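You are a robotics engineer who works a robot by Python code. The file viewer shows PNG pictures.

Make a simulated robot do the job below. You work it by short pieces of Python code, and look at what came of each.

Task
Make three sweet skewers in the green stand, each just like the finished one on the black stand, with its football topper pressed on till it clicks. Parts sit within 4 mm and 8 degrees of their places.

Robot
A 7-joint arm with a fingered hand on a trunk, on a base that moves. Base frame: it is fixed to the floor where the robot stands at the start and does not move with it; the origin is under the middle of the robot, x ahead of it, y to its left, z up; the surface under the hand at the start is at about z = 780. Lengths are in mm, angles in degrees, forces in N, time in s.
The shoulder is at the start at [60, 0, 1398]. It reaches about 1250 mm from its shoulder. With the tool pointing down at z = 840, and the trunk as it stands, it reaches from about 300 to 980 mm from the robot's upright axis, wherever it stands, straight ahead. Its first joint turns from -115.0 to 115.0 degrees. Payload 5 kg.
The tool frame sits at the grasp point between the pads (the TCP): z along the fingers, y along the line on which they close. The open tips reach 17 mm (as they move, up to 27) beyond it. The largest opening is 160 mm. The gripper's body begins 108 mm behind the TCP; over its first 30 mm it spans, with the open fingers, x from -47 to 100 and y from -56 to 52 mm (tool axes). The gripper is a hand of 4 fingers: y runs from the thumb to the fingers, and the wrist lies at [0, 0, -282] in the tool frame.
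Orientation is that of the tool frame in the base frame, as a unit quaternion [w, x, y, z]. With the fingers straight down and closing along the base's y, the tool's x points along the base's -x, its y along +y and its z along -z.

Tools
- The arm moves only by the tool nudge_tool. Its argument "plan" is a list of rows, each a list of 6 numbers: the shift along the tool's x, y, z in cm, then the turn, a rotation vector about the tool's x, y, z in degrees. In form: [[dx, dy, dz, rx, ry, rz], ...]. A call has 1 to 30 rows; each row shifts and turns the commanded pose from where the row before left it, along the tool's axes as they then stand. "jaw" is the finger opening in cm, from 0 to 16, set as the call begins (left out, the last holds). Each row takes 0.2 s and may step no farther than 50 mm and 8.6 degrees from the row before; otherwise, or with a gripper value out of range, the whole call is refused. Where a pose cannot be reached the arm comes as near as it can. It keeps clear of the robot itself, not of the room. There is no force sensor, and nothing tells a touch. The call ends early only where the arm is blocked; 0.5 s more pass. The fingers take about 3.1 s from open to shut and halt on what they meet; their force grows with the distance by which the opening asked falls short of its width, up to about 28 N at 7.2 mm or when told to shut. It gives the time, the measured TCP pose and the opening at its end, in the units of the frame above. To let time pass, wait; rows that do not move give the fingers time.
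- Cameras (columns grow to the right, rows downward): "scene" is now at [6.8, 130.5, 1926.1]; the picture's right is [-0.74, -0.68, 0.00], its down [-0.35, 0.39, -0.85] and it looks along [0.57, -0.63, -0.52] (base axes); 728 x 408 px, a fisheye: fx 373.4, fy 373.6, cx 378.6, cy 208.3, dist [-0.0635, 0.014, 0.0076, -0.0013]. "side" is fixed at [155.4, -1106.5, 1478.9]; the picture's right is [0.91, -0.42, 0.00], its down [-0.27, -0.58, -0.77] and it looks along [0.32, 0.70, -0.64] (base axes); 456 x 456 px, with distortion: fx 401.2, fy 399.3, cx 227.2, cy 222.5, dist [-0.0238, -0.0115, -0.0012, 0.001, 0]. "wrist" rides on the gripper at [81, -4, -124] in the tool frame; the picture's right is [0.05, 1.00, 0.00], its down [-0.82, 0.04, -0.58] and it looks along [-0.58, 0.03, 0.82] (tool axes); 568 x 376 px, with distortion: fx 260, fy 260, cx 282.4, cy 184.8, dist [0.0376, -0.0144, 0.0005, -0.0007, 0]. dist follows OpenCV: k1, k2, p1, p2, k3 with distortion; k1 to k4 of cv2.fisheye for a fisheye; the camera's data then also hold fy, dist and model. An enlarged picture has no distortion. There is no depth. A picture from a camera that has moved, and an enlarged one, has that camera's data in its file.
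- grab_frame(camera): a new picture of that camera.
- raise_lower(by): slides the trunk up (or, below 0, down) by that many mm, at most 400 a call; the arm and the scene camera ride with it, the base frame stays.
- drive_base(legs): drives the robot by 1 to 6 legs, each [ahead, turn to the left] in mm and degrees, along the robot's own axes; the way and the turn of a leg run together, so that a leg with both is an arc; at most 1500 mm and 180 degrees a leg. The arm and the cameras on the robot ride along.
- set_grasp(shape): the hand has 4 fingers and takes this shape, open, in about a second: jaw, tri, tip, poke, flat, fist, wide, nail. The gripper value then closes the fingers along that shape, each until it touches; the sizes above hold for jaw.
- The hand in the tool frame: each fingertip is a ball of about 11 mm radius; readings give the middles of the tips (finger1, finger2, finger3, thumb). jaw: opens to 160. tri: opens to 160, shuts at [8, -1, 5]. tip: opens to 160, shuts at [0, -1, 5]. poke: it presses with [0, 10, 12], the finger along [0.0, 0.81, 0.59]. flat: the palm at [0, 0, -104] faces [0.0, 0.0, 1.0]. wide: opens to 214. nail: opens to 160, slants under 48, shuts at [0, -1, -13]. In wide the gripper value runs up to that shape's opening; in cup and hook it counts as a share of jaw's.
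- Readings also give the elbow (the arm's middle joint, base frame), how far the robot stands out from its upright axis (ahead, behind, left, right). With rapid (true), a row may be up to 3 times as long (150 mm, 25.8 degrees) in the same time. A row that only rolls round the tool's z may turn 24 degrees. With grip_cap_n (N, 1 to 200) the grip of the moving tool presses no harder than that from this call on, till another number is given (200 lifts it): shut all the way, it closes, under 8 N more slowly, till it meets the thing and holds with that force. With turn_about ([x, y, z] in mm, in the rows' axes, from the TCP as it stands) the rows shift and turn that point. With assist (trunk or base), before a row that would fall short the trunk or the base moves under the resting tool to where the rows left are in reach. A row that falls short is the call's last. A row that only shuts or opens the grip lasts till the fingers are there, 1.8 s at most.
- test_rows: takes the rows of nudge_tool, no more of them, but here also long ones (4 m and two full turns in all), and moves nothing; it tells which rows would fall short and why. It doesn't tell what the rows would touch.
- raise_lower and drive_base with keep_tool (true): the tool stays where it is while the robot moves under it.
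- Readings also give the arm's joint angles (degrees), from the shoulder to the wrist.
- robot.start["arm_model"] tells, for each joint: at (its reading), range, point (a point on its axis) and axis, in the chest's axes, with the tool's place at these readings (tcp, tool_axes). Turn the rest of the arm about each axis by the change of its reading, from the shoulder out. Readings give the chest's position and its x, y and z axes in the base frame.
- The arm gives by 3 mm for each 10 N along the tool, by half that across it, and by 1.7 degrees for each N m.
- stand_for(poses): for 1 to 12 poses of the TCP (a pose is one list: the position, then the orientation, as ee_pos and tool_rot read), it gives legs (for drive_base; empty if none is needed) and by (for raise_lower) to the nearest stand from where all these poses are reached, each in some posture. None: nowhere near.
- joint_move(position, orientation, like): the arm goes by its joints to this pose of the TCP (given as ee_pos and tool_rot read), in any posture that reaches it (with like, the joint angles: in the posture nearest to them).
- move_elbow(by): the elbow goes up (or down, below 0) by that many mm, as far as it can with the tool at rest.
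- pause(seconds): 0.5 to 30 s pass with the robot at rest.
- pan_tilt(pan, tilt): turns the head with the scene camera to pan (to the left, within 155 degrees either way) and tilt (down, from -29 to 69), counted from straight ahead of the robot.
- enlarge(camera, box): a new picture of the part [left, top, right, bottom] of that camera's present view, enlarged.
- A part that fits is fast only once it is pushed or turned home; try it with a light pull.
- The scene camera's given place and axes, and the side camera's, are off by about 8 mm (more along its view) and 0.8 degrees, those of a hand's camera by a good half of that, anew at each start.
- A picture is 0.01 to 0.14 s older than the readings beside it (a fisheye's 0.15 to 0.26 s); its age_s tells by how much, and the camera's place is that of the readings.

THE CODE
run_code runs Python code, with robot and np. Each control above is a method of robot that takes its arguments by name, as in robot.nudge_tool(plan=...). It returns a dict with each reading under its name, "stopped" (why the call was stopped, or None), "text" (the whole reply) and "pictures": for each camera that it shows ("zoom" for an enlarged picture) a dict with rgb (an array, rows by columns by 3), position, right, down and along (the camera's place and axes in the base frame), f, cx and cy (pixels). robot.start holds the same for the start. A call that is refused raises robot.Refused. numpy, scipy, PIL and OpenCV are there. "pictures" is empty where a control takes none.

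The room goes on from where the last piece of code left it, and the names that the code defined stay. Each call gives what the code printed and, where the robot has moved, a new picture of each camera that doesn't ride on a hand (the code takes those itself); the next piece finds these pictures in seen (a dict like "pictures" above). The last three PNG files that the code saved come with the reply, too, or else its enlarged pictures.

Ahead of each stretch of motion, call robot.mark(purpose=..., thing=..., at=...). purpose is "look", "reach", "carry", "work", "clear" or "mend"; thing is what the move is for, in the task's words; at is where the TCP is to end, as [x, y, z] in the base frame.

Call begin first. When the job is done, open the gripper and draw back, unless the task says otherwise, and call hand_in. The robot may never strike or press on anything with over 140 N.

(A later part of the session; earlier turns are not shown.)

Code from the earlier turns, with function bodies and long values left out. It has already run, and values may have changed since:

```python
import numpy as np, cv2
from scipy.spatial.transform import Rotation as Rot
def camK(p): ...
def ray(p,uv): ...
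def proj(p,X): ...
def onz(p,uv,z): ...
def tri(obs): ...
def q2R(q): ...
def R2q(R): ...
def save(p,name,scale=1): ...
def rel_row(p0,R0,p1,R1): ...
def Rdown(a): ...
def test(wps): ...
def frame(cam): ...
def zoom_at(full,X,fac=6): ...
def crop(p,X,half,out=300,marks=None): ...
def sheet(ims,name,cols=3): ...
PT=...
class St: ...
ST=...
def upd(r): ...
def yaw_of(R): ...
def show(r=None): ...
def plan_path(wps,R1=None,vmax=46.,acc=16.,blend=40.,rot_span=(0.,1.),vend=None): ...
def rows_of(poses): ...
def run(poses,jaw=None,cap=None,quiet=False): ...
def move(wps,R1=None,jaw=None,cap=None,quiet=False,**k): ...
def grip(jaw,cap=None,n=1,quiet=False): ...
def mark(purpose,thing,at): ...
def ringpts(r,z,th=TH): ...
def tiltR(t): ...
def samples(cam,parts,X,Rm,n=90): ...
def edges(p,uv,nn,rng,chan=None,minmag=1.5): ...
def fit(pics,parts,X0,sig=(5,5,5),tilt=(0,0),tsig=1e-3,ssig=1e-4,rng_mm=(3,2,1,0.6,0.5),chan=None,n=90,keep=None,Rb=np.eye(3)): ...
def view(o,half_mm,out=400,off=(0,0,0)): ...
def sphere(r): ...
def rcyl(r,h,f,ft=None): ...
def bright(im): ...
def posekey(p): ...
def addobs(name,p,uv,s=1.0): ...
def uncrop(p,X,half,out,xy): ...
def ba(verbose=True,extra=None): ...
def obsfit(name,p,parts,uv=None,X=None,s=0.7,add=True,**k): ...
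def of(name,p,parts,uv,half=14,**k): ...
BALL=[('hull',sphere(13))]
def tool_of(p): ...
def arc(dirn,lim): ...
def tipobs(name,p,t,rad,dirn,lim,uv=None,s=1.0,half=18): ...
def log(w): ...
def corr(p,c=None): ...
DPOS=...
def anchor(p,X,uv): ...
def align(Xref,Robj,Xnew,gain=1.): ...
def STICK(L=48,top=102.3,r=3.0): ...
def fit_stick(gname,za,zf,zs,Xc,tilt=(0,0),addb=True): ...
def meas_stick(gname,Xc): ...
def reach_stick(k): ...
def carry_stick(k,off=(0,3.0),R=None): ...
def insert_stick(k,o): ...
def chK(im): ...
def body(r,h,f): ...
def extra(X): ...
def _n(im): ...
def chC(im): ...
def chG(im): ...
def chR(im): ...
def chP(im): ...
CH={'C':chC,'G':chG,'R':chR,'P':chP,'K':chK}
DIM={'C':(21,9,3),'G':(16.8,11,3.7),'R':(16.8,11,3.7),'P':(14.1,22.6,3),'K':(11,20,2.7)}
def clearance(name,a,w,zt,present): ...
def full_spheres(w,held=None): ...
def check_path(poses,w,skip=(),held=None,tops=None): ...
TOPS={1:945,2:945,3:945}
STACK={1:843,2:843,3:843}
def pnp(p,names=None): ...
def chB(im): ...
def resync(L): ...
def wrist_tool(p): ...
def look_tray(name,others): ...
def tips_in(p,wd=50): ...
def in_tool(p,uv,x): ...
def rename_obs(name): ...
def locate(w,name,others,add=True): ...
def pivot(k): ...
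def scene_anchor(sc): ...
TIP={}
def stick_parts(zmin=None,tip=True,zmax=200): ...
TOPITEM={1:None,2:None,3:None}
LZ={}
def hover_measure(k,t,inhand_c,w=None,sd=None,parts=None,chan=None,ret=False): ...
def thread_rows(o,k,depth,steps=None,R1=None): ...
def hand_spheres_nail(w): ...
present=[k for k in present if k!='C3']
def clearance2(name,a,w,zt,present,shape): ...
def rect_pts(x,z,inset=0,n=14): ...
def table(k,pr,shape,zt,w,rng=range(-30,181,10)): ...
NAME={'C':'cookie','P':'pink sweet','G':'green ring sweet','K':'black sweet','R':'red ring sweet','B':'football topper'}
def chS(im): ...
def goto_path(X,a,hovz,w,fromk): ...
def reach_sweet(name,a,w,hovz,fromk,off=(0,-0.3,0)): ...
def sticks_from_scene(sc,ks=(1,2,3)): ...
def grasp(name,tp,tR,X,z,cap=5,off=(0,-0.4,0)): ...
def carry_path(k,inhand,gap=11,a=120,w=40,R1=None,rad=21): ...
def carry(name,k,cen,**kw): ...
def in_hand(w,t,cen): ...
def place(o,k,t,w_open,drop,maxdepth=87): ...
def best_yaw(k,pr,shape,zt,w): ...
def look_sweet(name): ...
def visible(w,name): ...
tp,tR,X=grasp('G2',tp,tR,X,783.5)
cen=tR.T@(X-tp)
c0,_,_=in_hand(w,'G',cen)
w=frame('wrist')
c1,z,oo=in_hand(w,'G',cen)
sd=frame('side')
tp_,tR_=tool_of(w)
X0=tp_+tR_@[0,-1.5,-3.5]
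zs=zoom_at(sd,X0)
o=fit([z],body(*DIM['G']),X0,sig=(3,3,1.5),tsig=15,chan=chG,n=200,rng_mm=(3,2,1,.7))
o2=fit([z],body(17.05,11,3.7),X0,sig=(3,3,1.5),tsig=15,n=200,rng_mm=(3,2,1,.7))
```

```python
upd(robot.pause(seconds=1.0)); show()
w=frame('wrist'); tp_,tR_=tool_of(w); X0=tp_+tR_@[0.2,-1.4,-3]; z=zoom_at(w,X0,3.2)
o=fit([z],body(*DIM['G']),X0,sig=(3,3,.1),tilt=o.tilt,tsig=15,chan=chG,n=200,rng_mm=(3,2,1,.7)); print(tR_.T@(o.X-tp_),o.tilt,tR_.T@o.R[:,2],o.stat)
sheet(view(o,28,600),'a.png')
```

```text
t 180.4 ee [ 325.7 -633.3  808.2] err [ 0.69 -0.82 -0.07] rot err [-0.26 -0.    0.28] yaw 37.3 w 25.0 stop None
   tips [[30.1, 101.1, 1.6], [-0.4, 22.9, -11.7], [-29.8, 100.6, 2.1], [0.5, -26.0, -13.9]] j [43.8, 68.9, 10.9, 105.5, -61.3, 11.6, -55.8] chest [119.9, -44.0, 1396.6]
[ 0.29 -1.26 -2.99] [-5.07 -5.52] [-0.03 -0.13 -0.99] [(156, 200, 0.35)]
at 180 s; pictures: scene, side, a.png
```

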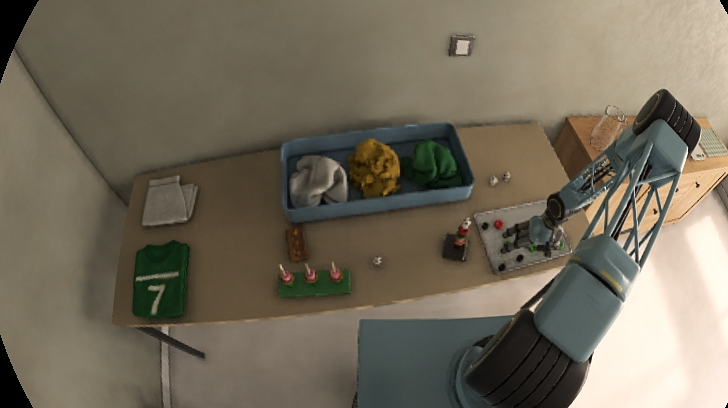

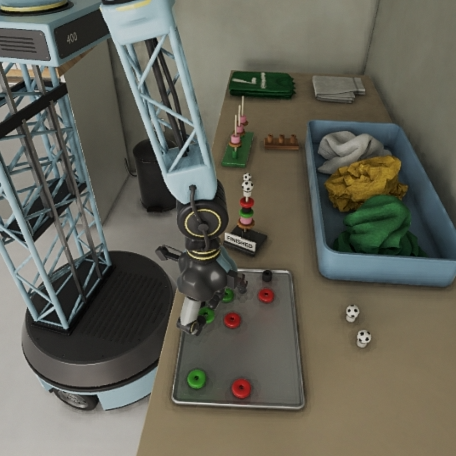

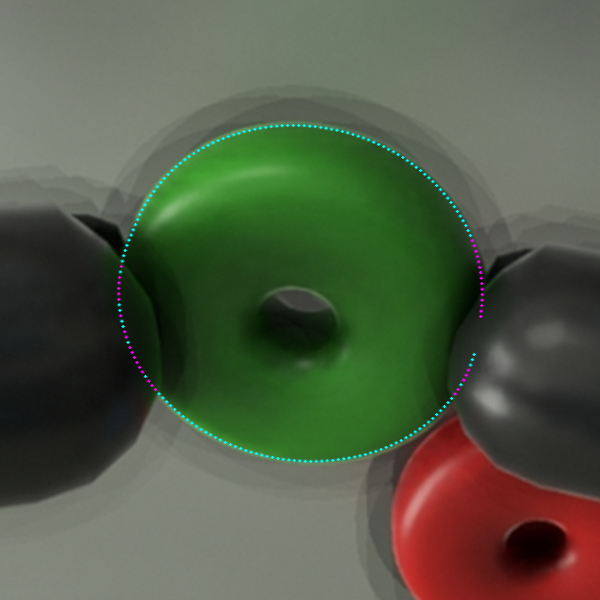

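```python
def level_R(nrm,a=120):
    R=Rdown(a); n=R@np.array(nrm,float); n/=np.linalg.norm(n); w=np.cross(n,[0,0,1.]); s=np.linalg.norm(w)
    return (Rot.from_rotvec(w/s*np.arcsin(s)).as_matrix()@R) if s>1e-6 else R
def carry_path(k,inhand,gap=11,w=40,R1=None,rad=21,lifts=(7,15,24)):
    R1=Rdown(120) if R1 is None else R1
    tgt=TIP[k]+[0,0,gap]-R1@np.array(inhand,float)-[0.1,0.9,-0.6]; keep=ST.cp.copy()
    lift=[(keep+[0,0,z],ST.cR) for z in lifts]; p0=lift[-1][0] if lift else keep
    u=(tgt[:2]-p0[:2]); u/=np.linalg.norm(u)
    for d in (130,100,70,40,10,0):
      for zc in (max(tgt[2]+25,1008),max(tgt[2]+25,1025)):
        ST.cp=p0
        poses=lift+plan_path([np.r_[p0[:2],p0[2]+65],np.r_[p0[:2]+u*d,zc],np.r_[tgt[:2],zc],tgt],R1,blend=[45,110,35],vmax=48,acc=14,vend=9,rot_span=(0.12,0.85))
        ST.cp=keep
        ck=check_path(poses,w,held=(rad,inhand[2]),skip=(k,))
        if min(ck['sample'],ck['bstand'])>=17: print(len(poses),'rows; lead',d,zc,ck); return poses,tgt
    raise RuntimeError(str(ck))
def carry(name,k,cen,nrm=(0,0,-1),**kw):
    t=name[0]; cen=np.array(cen,float); low=cen-np.array(nrm)*DIM[t][1]/2
    poses,tgt=carry_path(k,low,rad=DIM[t][0],R1=level_R(nrm),**kw); mark('carry',NAME[t],tgt); run(poses)
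    present.remove(name); w=frame('wrist'); log(w)
    return hover_measure(k,t,cen,w)
o=carry('G2',3,(0.25,-1.3,-3.0),nrm=(-0.025,-0.14,-0.99),lifts=())
```

```text
25 rows; lead 100 1025 {'sample': 24, 'bstand': 72, 'stick1': 63, 'stack1': 127, 'stick2': 53, 'stack2': 86}
t 185.8 ee [742.5  63.3 959.4] err [0.47 0.23 0.51] rot err [-0.04 -0.09  0.11] yaw 120.0 w 24.9 stop None
   tips [[30.1, 101.1, 1.6], [-0.4, 22.9, -11.7], [-29.8, 100.6, 2.1], [0.5, -26.0, -13.9]] j [-27.4, 60.1, 36.5, 113.7, -82.1, 38.3, -35.2] chest [120.3, -43.4, 1396.7]
stick tilt [0.07 0.17] tip [742.15  63.28 944.44] vs head [-0.13  0.22 -0.49] [(111, 122, 0.34), (78, 78, 0.34)]
top item off axis [-0.29 -1.04  0.  ] [(60, 90, 0.42)] [(94, 160, 0.53)] shift by item [ 0.09  0.11 -0.02] by shaft [ 0.13  0.82 -0.12]
wrist shift [-0.5   0.67  0.  ] [(30, 30, 0.12)]
held [741.67  63.39 961.77] in tool [ 0.58 -1.19 -3.46] tilt [1.88 0.8 ] [(125, 160, 0.27), (86, 160, 0.45)] hole-tip [-0.66  0.03 11.83]  true-cmd [-0.12  1.26 -0.7 ]
at 186 s; pictures: scene, side, a.png
```

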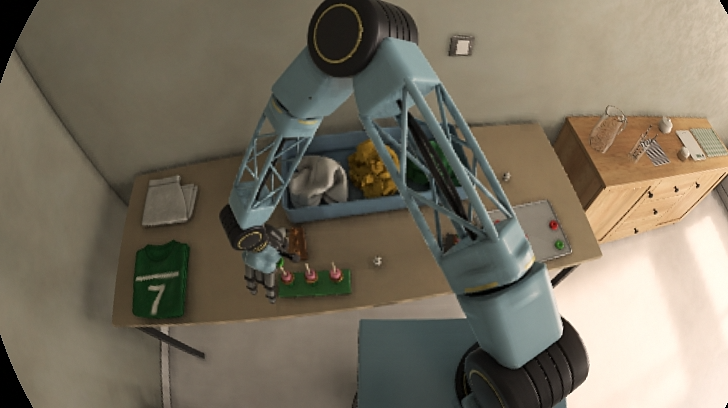

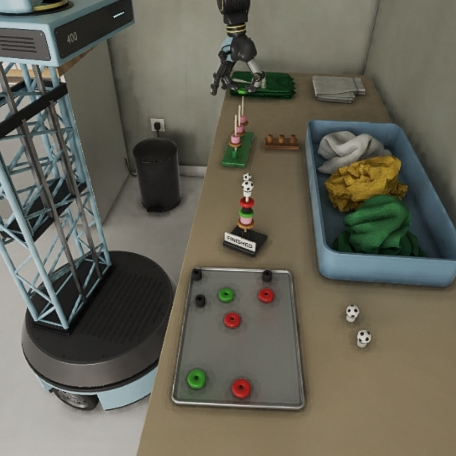

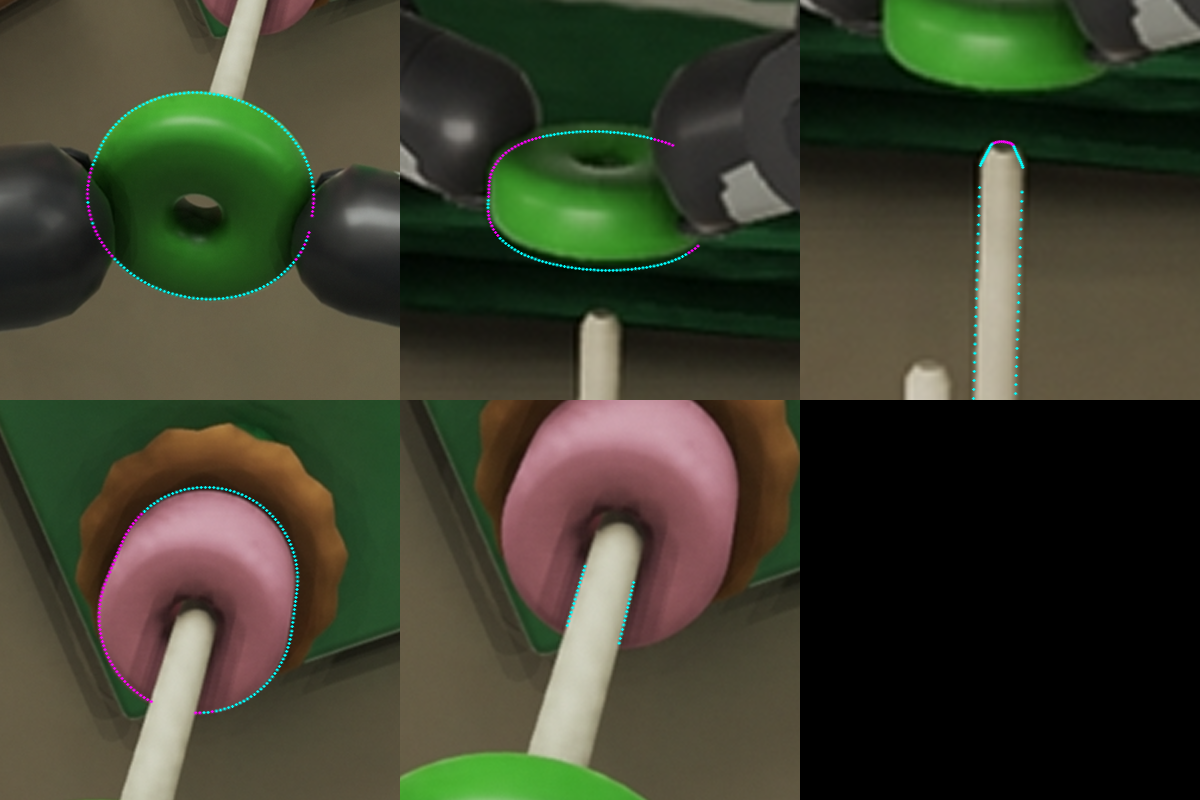

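```python
o.low=o.tip+[-0.85,-0.15,12.6]
place(o,3,'G',42,2.5)
```

```text
t 187.9 ee [742.1  63.8 932.4] err [-0.75  0.66 -0.89] rot err [ 0.1  -0.17  0.12] yaw 120.0 w 24.9 stop None
   tips [[30.1, 101.1, 1.6], [-0.4, 22.9, -11.7], [-29.8, 100.6, 2.1], [0.5, -26.0, -13.9]] j [-28.2, 62.8, 35.3, 112.5, -85.1, 37.7, -33.0] chest [120.8, -43.0, 1398.5]
shift in hand [ 0.01 -0.01  0.  ]
t 189.3 ee [743.3  62.5 877.9] err [ 0.55 -0.26 -0.65] rot err [ 0.1  -0.17  0.12] yaw 120.0 w 24.9 stop None
   tips [[30.1, 101.1, 1.6], [-0.4, 22.9, -11.7], [-29.8, 100.6, 2.1], [0.5, -26.0, -13.9]] j [-30.5, 67.8, 31.8, 109.5, -89.9, 35.6, -29.4] chest [120.8, -42.8, 1398.5]
t 191.0 ee [743.3  62.5 878.2] err [ 0.55 -0.26 -0.35] rot err [ 0.1  -0.17  0.12] yaw 120.0 w 41.1 stop None
   tips [[29.7, 122.1, -12.0], [0.0, 31.7, -12.8], [-30.4, 124.2, -14.3], [-0.1, -34.2, -13.8]] j [-30.5, 67.7, 31.8, 109.5, -89.9, 35.6, -29.3] chest [120.8, -42.7, 1398.5]
at 191 s; pictures: scene, side, a.png
```

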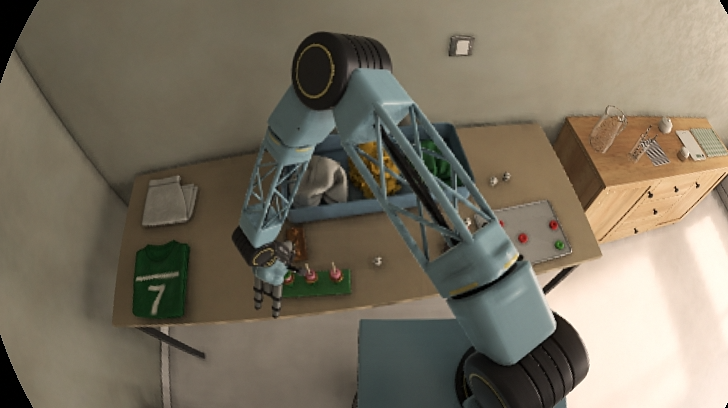

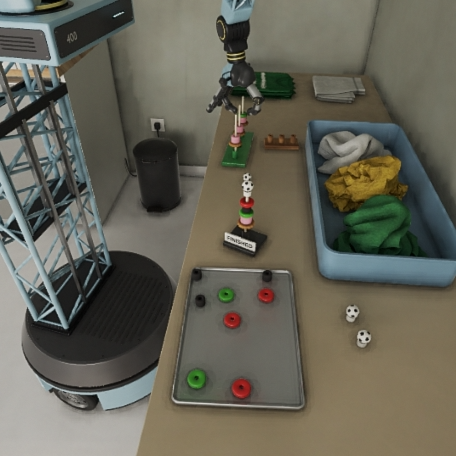

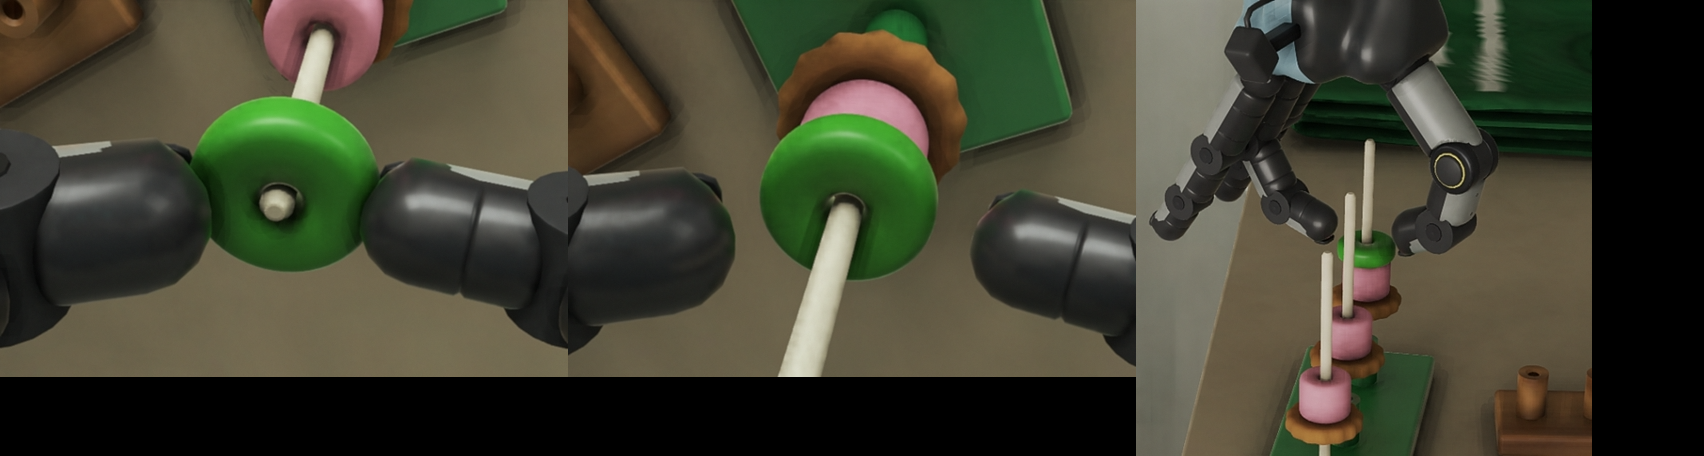

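```python
poses,hov=goto_path(PT['G1'],145,802,41,3)
t=robot.test_rows(plan=rows_of(poses)); print(t['text'])
assert 'every row is in reach' in t['text']
tp,tR,X=reach_sweet('G1',145,41,802,3)
sc=frame('scene'); sheet(sticks_from_scene(sc),'c.png')
```

```text
24 rows; lead 150 1008 {'sample': 17, 'bstand': 111, 'stick1': 61, 'stack1': 104, 'stick2': 43, 'stack2': 38}
every row is in reach
fingertips at the last pose, as now bent (base frame): [[274.0, -540.0, 813.0], [365.0, -567.0, 813.0], [306.0, -489.0, 815.0], [419.0, -604.0, 815.0]]
24 rows; lead 150 1008 {'sample': 17, 'bstand': 111, 'stick1': 61, 'stack1': 104, 'stick2': 43, 'stack2': 38}
t 196.3 ee [ 391.2 -585.5  801.2] err [ 1.08 -0.5  -0.8 ] rot err [0.1  0.05 0.18] yaw 145.2 w 40.3 stop None
   tips [[30.3, 125.6, -15.0], [-0.2, 31.0, -11.8], [-30.3, 123.6, -13.9], [-0.1, -34.2, -13.8]] j [40.3, 70.3, 15.5, 108.0, -80.5, 14.8, -139.4] chest [120.6, -42.4, 1397.9]
others ['K3', 'R2']
true-cmd [ 0.67 -0.29 -0.74] rot [ 0.13  0.07 -0.  ] G1 [ 390.33 -585.36  789.94] moved [-0.03 -0.19  0.  ] in tool [ 0.34  0.31 11.32] scale 0.974
stick 1 tilt [-0.13  0.35] tip [657.77 -60.76 944.88] [(97, 125, 0.39)]
stick 2 tilt [0.35 0.08] tip [700.77   0.72 944.93] [(116, 125, 0.28)]
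stick 3 tilt [ 0.19 -0.34] tip [742.37  61.84 944.93] [(109, 109, 0.27)]
at 196 s; pictures: scene, side, a.png, b.png, c.png
```

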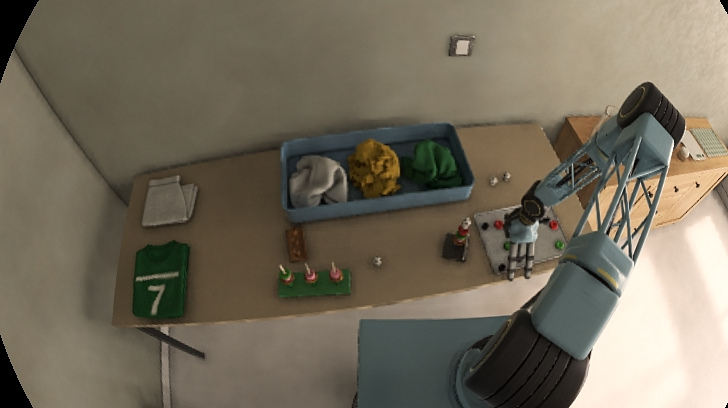

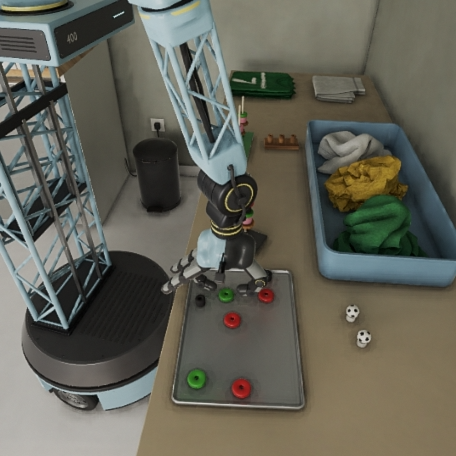

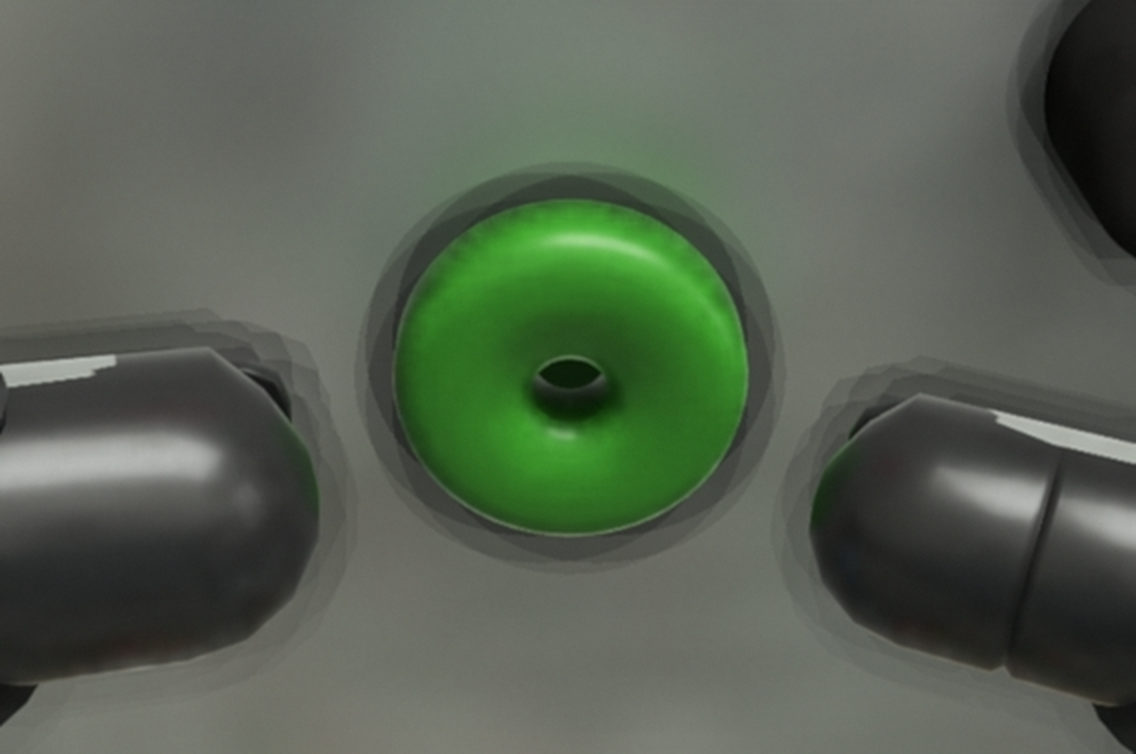

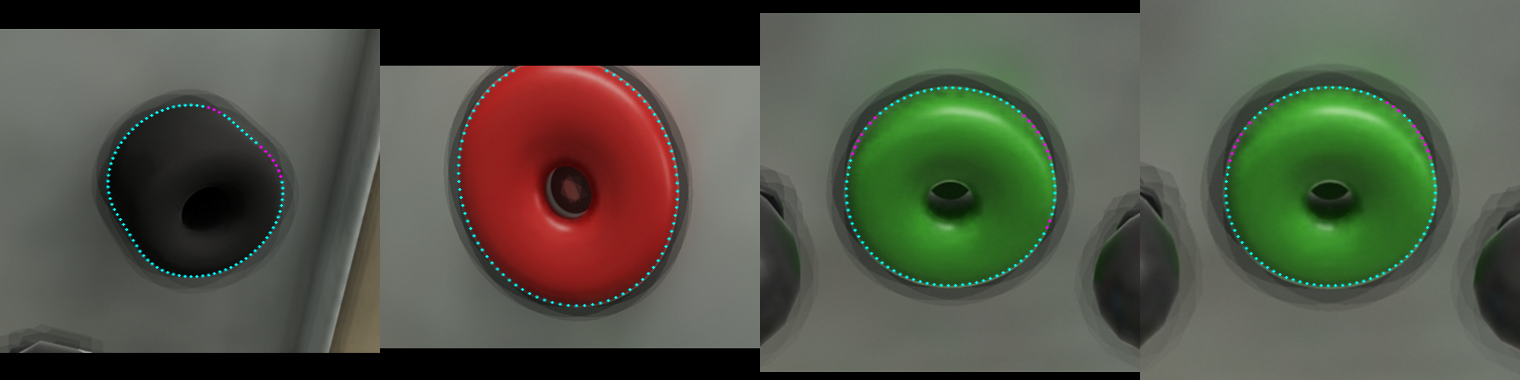

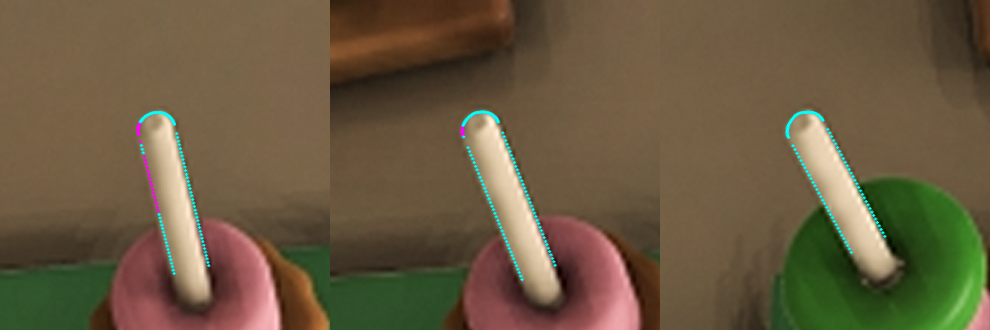

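```python
def lift_check(name,cen):
    t=name[0]; mark('carry',NAME[t],ST.cp+[0,0,24])
    run([(ST.cp+[0,0,z],ST.cR) for z in (7,15,24)])
    w=frame('wrist'); tp_,tR_=tool_of(w); X0=tp_+tR_@(np.array(cen)+[0,0,1]); z=zoom_at(w,X0,3.2)
    o=fit([z],body(*DIM[t]),X0,sig=(3,3,1.0),tsig=12,chan=CH[t],n=200,rng_mm=(3,2,1,.7))
    c=tR_.T@(o.X-tp_); n=tR_.T@o.R[:,2]; print('in hand',c,'normal',n,o.stat); sheet(view(o,30,600),'b.png'); return c,n
tp,tR,X=grasp('G1',tp,tR,X,783.1)
cen,nrm=lift_check('G1',tR.T@(X-tp))
```

```text
t 197.4 ee [ 390.6 -584.6  784.3] err [1.28 0.24 0.46] rot err [0.1  0.05 0.18] yaw 145.2 w 40.3 stop None
   tips [[30.3, 125.6, -15.0], [-0.2, 31.0, -11.8], [-30.3, 123.6, -13.9], [-0.1, -34.2, -13.8]] j [39.2, 72.0, 14.1, 106.6, -82.0, 13.5, -137.7] chest [120.9, -42.4, 1397.9]
t 198.9 ee [ 391.8 -584.2  784.3] err [2.48 0.64 0.46] rot err [0.1  0.05 0.18] yaw 145.2 w 26.8 stop None
   tips [[30.7, 113.1, -4.9], [0.3, 22.6, -11.7], [-30.2, 113.1, -5.0], [-0.4, -28.3, -13.5]] j [39.2, 72.0, 14.1, 106.7, -81.9, 13.6, -137.8] chest [120.9, -42.3, 1397.9]
true-cmd [ 0.6  -0.13 -0.01] rot [0.13 0.16 0.21] G1 [ 390.88 -585.71  789.94] moved [ 0.52 -0.54  0.  ] in tool [ 0.06 -1.18 -6.11] scale 0.947
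t 200.0 ee [ 390.  -583.7  807.1] err [ 0.68  1.14 -0.74] rot err [0.   0.   0.18] yaw 145.2 w 24.1 stop None
   tips [[29.7, 99.9, 1.7], [-0.5, 21.1, -11.7], [-29.8, 100.7, 2.1], [0.0, -26.5, -13.7]] j [40.2, 69.5, 15.3, 108.6, -80.2, 14.6, -139.5] chest [120.9, -42.4, 1397.8]
in hand [-1.28 -1.73 -3.15] normal [ 0.06 -0.15 -0.99] [(152, 200, 0.33)]
at 200 s; pictures: scene, side, a.png, b.png
```

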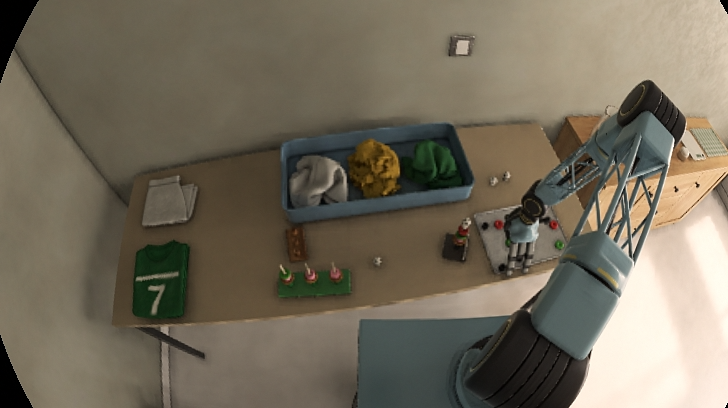

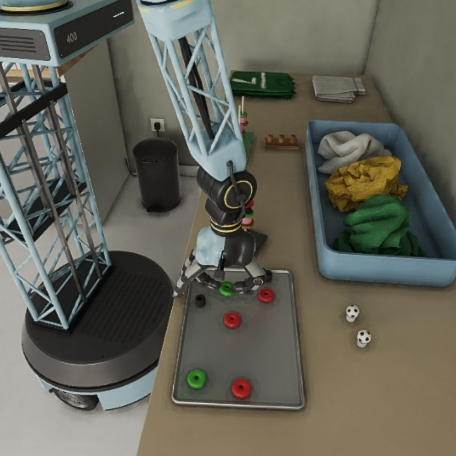

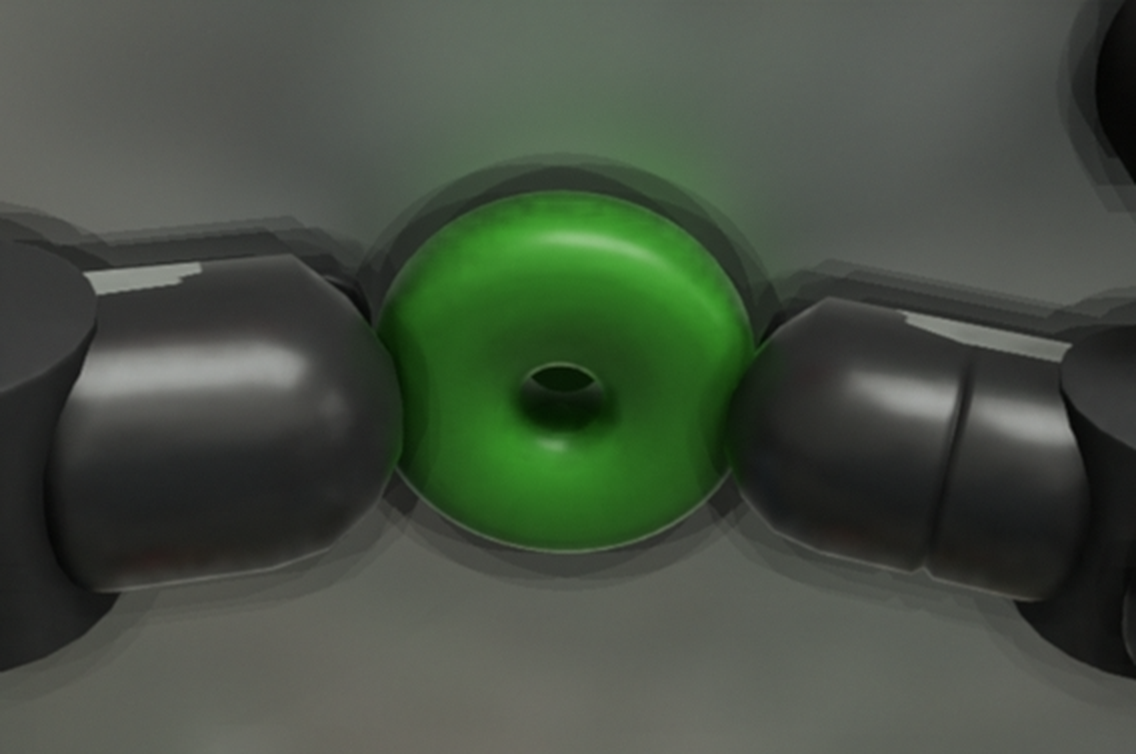

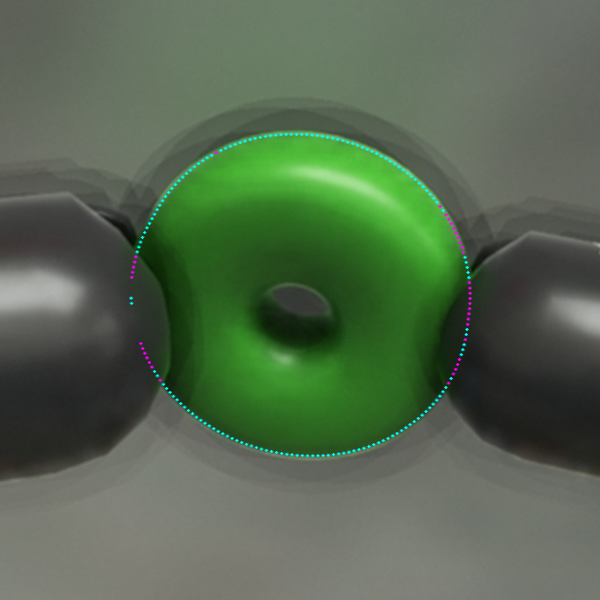

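```python
o=carry('G1',2,(-0.7,-1.7,-4),nrm=(0.045,-0.15,-0.988),lifts=())
```

```text
21 rows; lead 130 1008 {'sample': 21, 'bstand': 111, 'stick1': 51, 'stack1': 85, 'stick3': 53, 'stack3': 60}
t 204.6 ee [700.7   1.5 956.4] err [ 1.34  1.19 -1.46] rot err [ 0.2  -0.09  0.12] yaw 120.3 w 23.9 stop None
   tips [[29.7, 99.9, 1.7], [-0.5, 21.1, -11.7], [-29.6, 99.9, 1.3], [0.0, -26.5, -13.7]] j [-21.3, 59.5, 37.2, 119.2, -84.3, 40.3, -36.2] chest [120.6, -42.5, 1398.4]
stick tilt [0.16 0.13] tip [700.63   0.99 944.36] vs head [-0.14  0.27 -0.57] [(88, 123, 0.41), (75, 76, 0.32)]
top item off axis [-0.59 -1.05  0.  ] [(60, 90, 0.41)] [(76, 160, 0.47)] shift by item [-0.82 -1.47  0.18] by shaft [-1.43 -0.63  0.03]
wrist shift [ 1.02 -0.13  0.  ] [(29, 29, 0.1)]
held [701.81   0.44 961.29] in tool [-0.94 -2.06 -3.88] tilt [ 0.1  -5.02] [(108, 160, 0.4), (83, 160, 0.47)] hole-tip [ 1.18 -0.06 11.45]  true-cmd [ 0.74  0.84 -0.66]
at 205 s; pictures: scene, side, a.png
```

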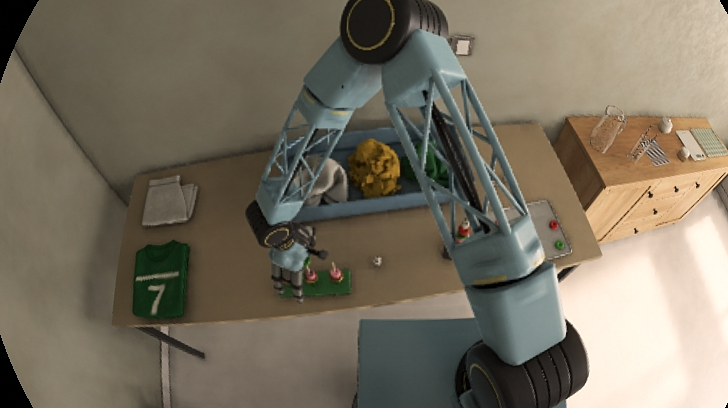

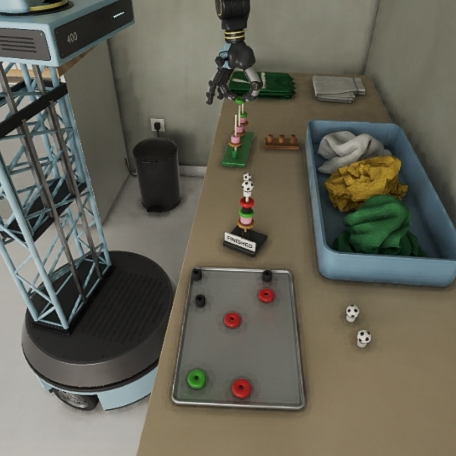

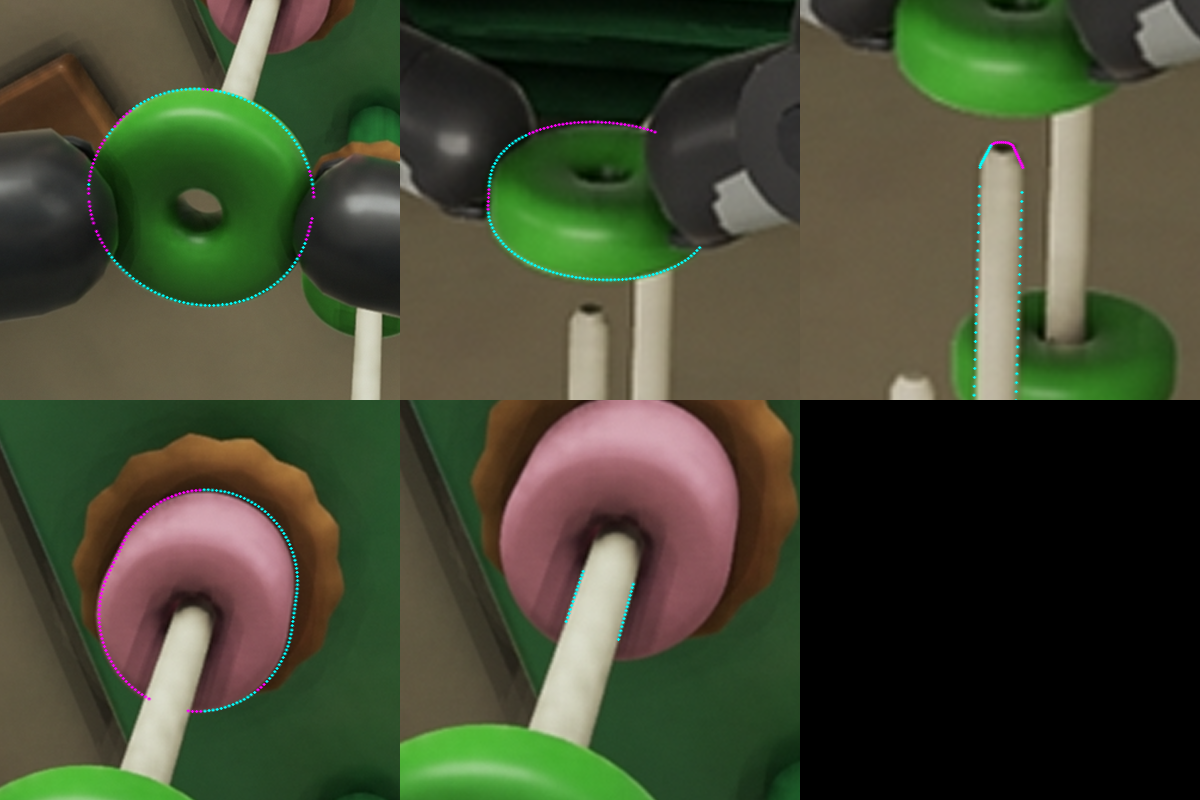

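```python
import inspect
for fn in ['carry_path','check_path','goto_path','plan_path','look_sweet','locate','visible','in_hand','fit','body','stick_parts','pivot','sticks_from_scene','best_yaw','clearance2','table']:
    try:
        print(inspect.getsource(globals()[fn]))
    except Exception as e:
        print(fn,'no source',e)
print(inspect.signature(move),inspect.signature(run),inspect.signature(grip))
print(BALL, STACK,TOPITEM,TOPS,present)
print(o.X,o.tilt,o.low,o.tip,ST.cp,ST.cR)
o=hover_measure(2,'G',ST.cR.T@(o.X-ST.cp))
```

```text
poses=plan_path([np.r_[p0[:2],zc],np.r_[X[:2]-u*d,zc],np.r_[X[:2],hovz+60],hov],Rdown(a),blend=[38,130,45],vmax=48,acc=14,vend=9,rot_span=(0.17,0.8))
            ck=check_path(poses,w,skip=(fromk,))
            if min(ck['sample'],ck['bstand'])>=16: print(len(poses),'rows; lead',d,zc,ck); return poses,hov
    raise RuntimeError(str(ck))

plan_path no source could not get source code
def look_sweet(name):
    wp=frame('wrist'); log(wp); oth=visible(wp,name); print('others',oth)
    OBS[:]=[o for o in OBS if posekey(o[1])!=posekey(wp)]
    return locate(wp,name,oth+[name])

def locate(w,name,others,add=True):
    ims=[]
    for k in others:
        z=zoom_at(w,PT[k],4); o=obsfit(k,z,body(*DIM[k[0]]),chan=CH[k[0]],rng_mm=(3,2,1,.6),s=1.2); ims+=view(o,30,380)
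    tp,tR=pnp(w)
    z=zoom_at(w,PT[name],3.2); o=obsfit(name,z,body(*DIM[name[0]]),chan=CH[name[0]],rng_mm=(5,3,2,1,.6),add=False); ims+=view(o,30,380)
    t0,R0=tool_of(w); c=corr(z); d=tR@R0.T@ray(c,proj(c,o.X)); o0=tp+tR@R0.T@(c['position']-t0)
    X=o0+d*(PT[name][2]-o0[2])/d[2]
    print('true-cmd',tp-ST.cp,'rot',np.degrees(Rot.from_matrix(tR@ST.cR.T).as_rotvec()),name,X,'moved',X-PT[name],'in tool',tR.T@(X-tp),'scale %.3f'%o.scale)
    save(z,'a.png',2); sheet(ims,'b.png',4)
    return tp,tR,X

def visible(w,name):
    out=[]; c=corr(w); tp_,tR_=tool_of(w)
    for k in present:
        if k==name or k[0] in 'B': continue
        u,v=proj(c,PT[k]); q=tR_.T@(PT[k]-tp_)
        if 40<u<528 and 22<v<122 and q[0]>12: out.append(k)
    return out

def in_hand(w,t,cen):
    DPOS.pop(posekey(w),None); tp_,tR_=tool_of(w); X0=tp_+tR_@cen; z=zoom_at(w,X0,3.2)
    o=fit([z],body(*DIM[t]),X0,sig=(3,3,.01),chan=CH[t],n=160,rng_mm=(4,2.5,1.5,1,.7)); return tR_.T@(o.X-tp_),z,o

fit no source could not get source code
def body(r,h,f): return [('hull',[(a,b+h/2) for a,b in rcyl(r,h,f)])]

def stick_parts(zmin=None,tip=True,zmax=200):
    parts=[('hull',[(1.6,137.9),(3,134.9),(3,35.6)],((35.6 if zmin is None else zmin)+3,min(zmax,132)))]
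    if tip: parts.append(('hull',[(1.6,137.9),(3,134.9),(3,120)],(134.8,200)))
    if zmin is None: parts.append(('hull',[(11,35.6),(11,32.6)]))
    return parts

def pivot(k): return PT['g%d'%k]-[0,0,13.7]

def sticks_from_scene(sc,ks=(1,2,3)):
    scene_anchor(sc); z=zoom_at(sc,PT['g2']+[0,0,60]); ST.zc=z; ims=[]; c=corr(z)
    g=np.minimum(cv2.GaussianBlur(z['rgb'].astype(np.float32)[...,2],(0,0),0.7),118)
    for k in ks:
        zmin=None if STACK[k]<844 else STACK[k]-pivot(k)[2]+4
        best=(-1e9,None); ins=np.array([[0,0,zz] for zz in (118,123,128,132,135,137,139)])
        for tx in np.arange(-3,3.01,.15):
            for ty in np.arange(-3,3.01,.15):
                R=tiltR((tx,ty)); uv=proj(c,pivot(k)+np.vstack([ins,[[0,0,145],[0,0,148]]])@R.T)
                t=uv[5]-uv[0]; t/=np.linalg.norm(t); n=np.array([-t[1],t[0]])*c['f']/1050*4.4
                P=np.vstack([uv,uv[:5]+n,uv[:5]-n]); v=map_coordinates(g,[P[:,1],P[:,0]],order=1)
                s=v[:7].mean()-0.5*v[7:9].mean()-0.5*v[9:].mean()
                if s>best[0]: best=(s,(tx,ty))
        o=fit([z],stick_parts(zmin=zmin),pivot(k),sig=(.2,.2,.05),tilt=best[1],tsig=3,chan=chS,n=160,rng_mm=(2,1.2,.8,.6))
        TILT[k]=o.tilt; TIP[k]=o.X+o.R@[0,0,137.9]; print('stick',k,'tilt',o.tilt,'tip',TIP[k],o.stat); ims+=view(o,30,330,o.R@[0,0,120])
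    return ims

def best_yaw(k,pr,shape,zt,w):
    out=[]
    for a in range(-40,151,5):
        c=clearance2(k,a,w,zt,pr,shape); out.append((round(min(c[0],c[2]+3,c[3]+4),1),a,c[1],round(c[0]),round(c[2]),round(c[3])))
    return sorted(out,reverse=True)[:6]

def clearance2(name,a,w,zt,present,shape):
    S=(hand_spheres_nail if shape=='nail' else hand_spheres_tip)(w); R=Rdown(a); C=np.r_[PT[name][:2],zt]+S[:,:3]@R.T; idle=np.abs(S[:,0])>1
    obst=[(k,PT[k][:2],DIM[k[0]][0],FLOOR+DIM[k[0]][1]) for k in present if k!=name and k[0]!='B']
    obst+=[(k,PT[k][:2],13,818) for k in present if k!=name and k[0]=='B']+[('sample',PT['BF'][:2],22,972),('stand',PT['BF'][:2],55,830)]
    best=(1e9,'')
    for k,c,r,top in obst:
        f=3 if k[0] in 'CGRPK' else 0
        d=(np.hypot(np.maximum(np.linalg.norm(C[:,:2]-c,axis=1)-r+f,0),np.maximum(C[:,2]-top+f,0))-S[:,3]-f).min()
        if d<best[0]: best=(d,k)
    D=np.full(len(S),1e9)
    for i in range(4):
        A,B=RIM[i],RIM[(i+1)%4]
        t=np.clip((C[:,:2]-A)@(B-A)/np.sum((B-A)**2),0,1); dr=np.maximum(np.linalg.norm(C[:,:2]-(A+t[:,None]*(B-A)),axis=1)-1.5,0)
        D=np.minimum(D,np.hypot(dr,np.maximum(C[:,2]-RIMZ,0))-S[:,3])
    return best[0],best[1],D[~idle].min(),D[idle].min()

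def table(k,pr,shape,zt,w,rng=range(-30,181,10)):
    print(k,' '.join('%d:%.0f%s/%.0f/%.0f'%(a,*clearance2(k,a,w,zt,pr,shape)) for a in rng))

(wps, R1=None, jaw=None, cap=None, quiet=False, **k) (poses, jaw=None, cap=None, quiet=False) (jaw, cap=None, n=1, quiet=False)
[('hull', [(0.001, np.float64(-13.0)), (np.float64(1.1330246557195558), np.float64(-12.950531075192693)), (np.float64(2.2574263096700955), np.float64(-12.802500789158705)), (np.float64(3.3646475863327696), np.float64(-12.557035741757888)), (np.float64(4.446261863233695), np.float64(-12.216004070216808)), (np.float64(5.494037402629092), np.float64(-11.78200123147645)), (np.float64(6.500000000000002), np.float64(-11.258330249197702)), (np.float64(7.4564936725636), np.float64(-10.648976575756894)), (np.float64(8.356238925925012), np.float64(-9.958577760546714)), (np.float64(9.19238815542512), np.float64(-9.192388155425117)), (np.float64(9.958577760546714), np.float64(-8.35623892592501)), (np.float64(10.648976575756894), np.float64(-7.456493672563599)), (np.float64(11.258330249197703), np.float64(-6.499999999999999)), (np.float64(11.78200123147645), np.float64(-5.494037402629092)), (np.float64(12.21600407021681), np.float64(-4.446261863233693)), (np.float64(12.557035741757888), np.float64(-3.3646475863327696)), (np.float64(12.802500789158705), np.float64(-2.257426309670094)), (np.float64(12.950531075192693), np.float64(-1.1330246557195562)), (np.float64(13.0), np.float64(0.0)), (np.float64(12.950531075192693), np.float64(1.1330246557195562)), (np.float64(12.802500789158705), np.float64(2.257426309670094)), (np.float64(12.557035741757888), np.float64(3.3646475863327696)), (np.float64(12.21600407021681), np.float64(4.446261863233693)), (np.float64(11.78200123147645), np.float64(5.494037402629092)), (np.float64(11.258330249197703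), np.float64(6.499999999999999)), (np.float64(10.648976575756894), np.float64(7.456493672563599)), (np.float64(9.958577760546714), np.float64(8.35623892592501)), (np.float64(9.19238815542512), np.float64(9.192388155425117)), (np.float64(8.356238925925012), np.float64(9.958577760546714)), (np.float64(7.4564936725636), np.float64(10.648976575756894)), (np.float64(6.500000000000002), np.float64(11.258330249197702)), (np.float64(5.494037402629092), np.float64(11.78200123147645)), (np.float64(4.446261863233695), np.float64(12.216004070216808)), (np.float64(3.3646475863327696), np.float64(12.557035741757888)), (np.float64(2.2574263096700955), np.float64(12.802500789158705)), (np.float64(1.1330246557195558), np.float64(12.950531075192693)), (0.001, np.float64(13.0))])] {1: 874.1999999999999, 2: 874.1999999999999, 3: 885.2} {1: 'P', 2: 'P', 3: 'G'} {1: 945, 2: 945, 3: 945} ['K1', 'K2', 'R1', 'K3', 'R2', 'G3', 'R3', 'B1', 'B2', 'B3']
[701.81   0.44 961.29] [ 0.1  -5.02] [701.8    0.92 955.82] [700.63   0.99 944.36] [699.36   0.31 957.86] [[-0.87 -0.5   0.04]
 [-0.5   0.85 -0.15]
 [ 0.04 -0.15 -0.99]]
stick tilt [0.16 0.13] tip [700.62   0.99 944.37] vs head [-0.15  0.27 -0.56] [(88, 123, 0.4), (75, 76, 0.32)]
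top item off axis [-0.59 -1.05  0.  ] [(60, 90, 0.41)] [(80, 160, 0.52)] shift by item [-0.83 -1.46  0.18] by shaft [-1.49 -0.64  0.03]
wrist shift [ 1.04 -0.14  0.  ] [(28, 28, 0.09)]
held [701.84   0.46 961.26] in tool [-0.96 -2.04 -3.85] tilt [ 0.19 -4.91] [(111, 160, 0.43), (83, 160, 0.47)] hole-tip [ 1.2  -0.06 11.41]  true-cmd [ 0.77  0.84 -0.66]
at 205 s; pictures: a.png
```

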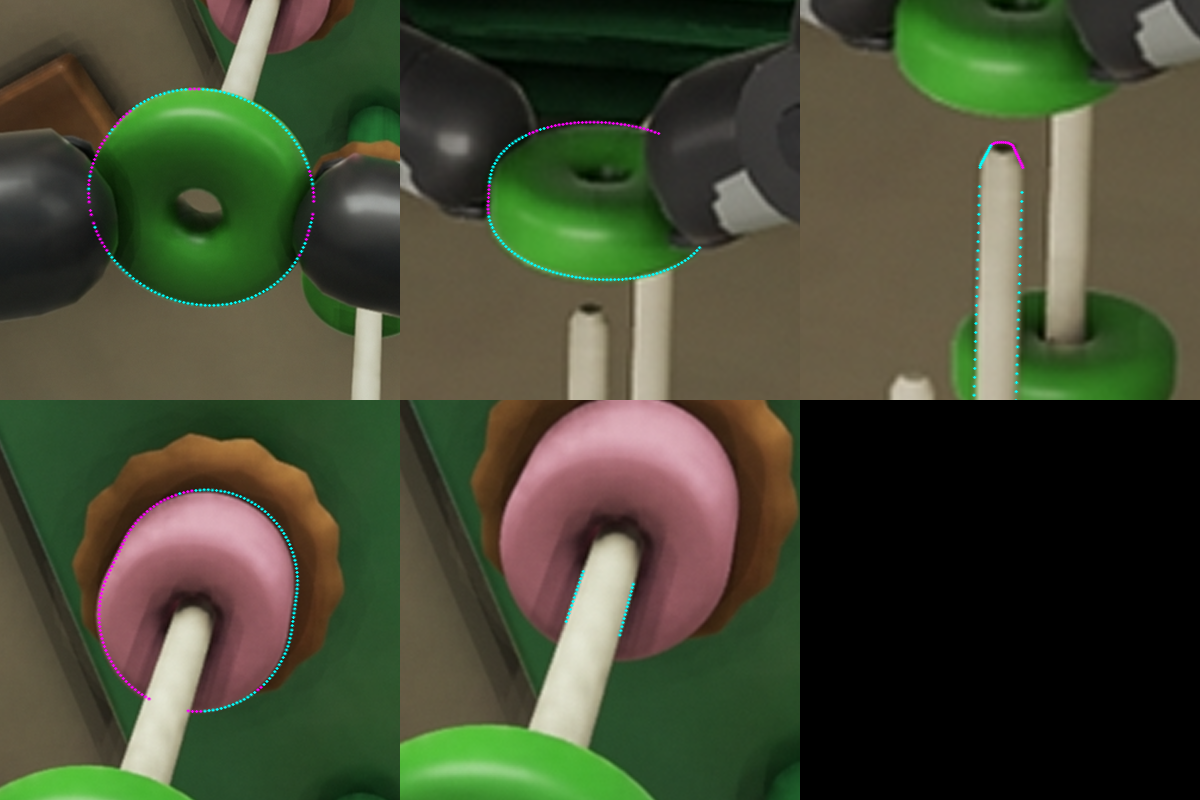

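```python
def thread_rows(o,k,depth,lev=0.):
    """rows that take the hole onto the tip (levelling the held thing by the share lev) and then `depth` mm down along the stick"""
    base,R1=align(o.low,o.R,o.tip,gain=lev); d=base-ST.cp
    rv=Rot.from_matrix(R1@ST.cR.T).as_rotvec()
    pre=[(ST.cp+[d[0]*a,d[1]*a,d[2]*c],Rot.from_rotvec(rv*a).as_matrix()@ST.cR) for a,c in ((0.8,0.3),(1,0.62),(1,0.9))]
    zs=[1.5,5,10]
    while zs[-1]+10<depth-3: zs.append(min(zs[-1]+min(6+3*(len(zs)-2),16),depth-3))
    zs=[z for z in zs if z<depth-1.5]+[depth]
    ax=np.r_[(PT['g%d'%k][:2]-o.tip[:2])/137.9,-1]
    return pre+[(base+ax*z,R1) for z in zs]
def place(o,k,t,w_open,drop,maxdepth=87,lev=0.):
    w=frame('wrist'); sh=DPOS.get(posekey(w),0); tp_,tR_=tool_of(w); cen=tR_.T@(o.X-tp_-sh); c0,_,_=in_hand(w,t,cen)
    depth=min(o.tip[2]-STACK[k]-drop,maxdepth); d1=min(13,depth)
    poses=thread_rows(o,k,d1,lev); ax=np.r_[(PT['g%d'%k][:2]-o.tip[:2])/137.9,-1]; end=poses[-1][0]+ax*(depth-d1)
    mark('carry',NAME[t],end); run(poses)
    w=frame('wrist'); c1,z,_=in_hand(w,t,cen); print('shift in hand',c1-c0)
    ims=[z['rgb']]
    if np.linalg.norm(c1-c0)>1.5 or ST.p[2]-ST.cp[2]>4:
        sheet(ims+[zoom_at(frame('side'),TIP[k])['rgb']],'a.png'); ST.pending=(k,t,w_open,end); raise RuntimeError('not threaded?')
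    if depth-d1>1: move([end],vmax=18,acc=8,vend=6)
    mark('clear',NAME[t],end); grip(w_open)
    w=frame('wrist'); tp_,tR_=tool_of(w); sd=frame('side')
    ims+=[zoom_at(w,tp_+tR_@[0,0,8],3)['rgb'],zoom_at(sd,TIP[k]-[0,0,55])['rgb']]; sheet(ims,'a.png')
    STACK[k]=LZ[t]+DIM[t][1]/2; TOPITEM[k]=t
print(align(o.low,o.R,o.tip,0.6))
place(o,2,'G',42,2.5,lev=0.6)
```

```text
(array([698.16,   0.48, 946.47]), array([[-0.87, -0.5 ,  0.04],
       [-0.49,  0.85, -0.2 ],
       [ 0.07, -0.19, -0.98]]))
t 206.3 ee [697.6   0.  933.7] err [-0.48 -0.4   0.23] rot err [-0.04 -0.1   0.27] yaw 120.7 w 23.9 stop None
   tips [[29.7, 99.9, 1.7], [-0.5, 21.1, -11.7], [-29.6, 99.9, 1.3], [0.0, -26.5, -13.7]] j [-24.7, 61.7, 34.7, 117.8, -86.5, 42.0, -32.9] chest [120.5, -42.6, 1398.3]
shift in hand [0.03 0.   0.  ]
t 207.8 ee [697.5   0.9 877.3] err [-0.27  0.83 -1.5 ] rot err [ 0.1  -0.18  0.28] yaw 120.7 w 23.9 stop None
   tips [[29.7, 99.9, 1.7], [-0.5, 21.1, -11.7], [-29.6, 99.9, 1.3], [0.0, -26.5, -13.7]] j [-26.5, 67.3, 31.8, 114.9, -91.9, 40.8, -29.0] chest [120.2, -42.6, 1398.0]
t 209.5 ee [697.6   1.  877.3] err [-0.17  0.93 -1.5 ] rot err [ 0.1  -0.18  0.28] yaw 120.7 w 41.3 stop None
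   tips [[30.0, 124.4, -15.1], [-0.2, 31.7, -11.1], [-30.3, 124.4, -15.2], [0.5, -34.8, -13.6]] j [-26.5, 67.3, 31.8, 114.9, -91.9, 40.8, -29.0] chest [120.4, -42.6, 1398.0]
at 209 s; pictures: scene, side, a.png
```

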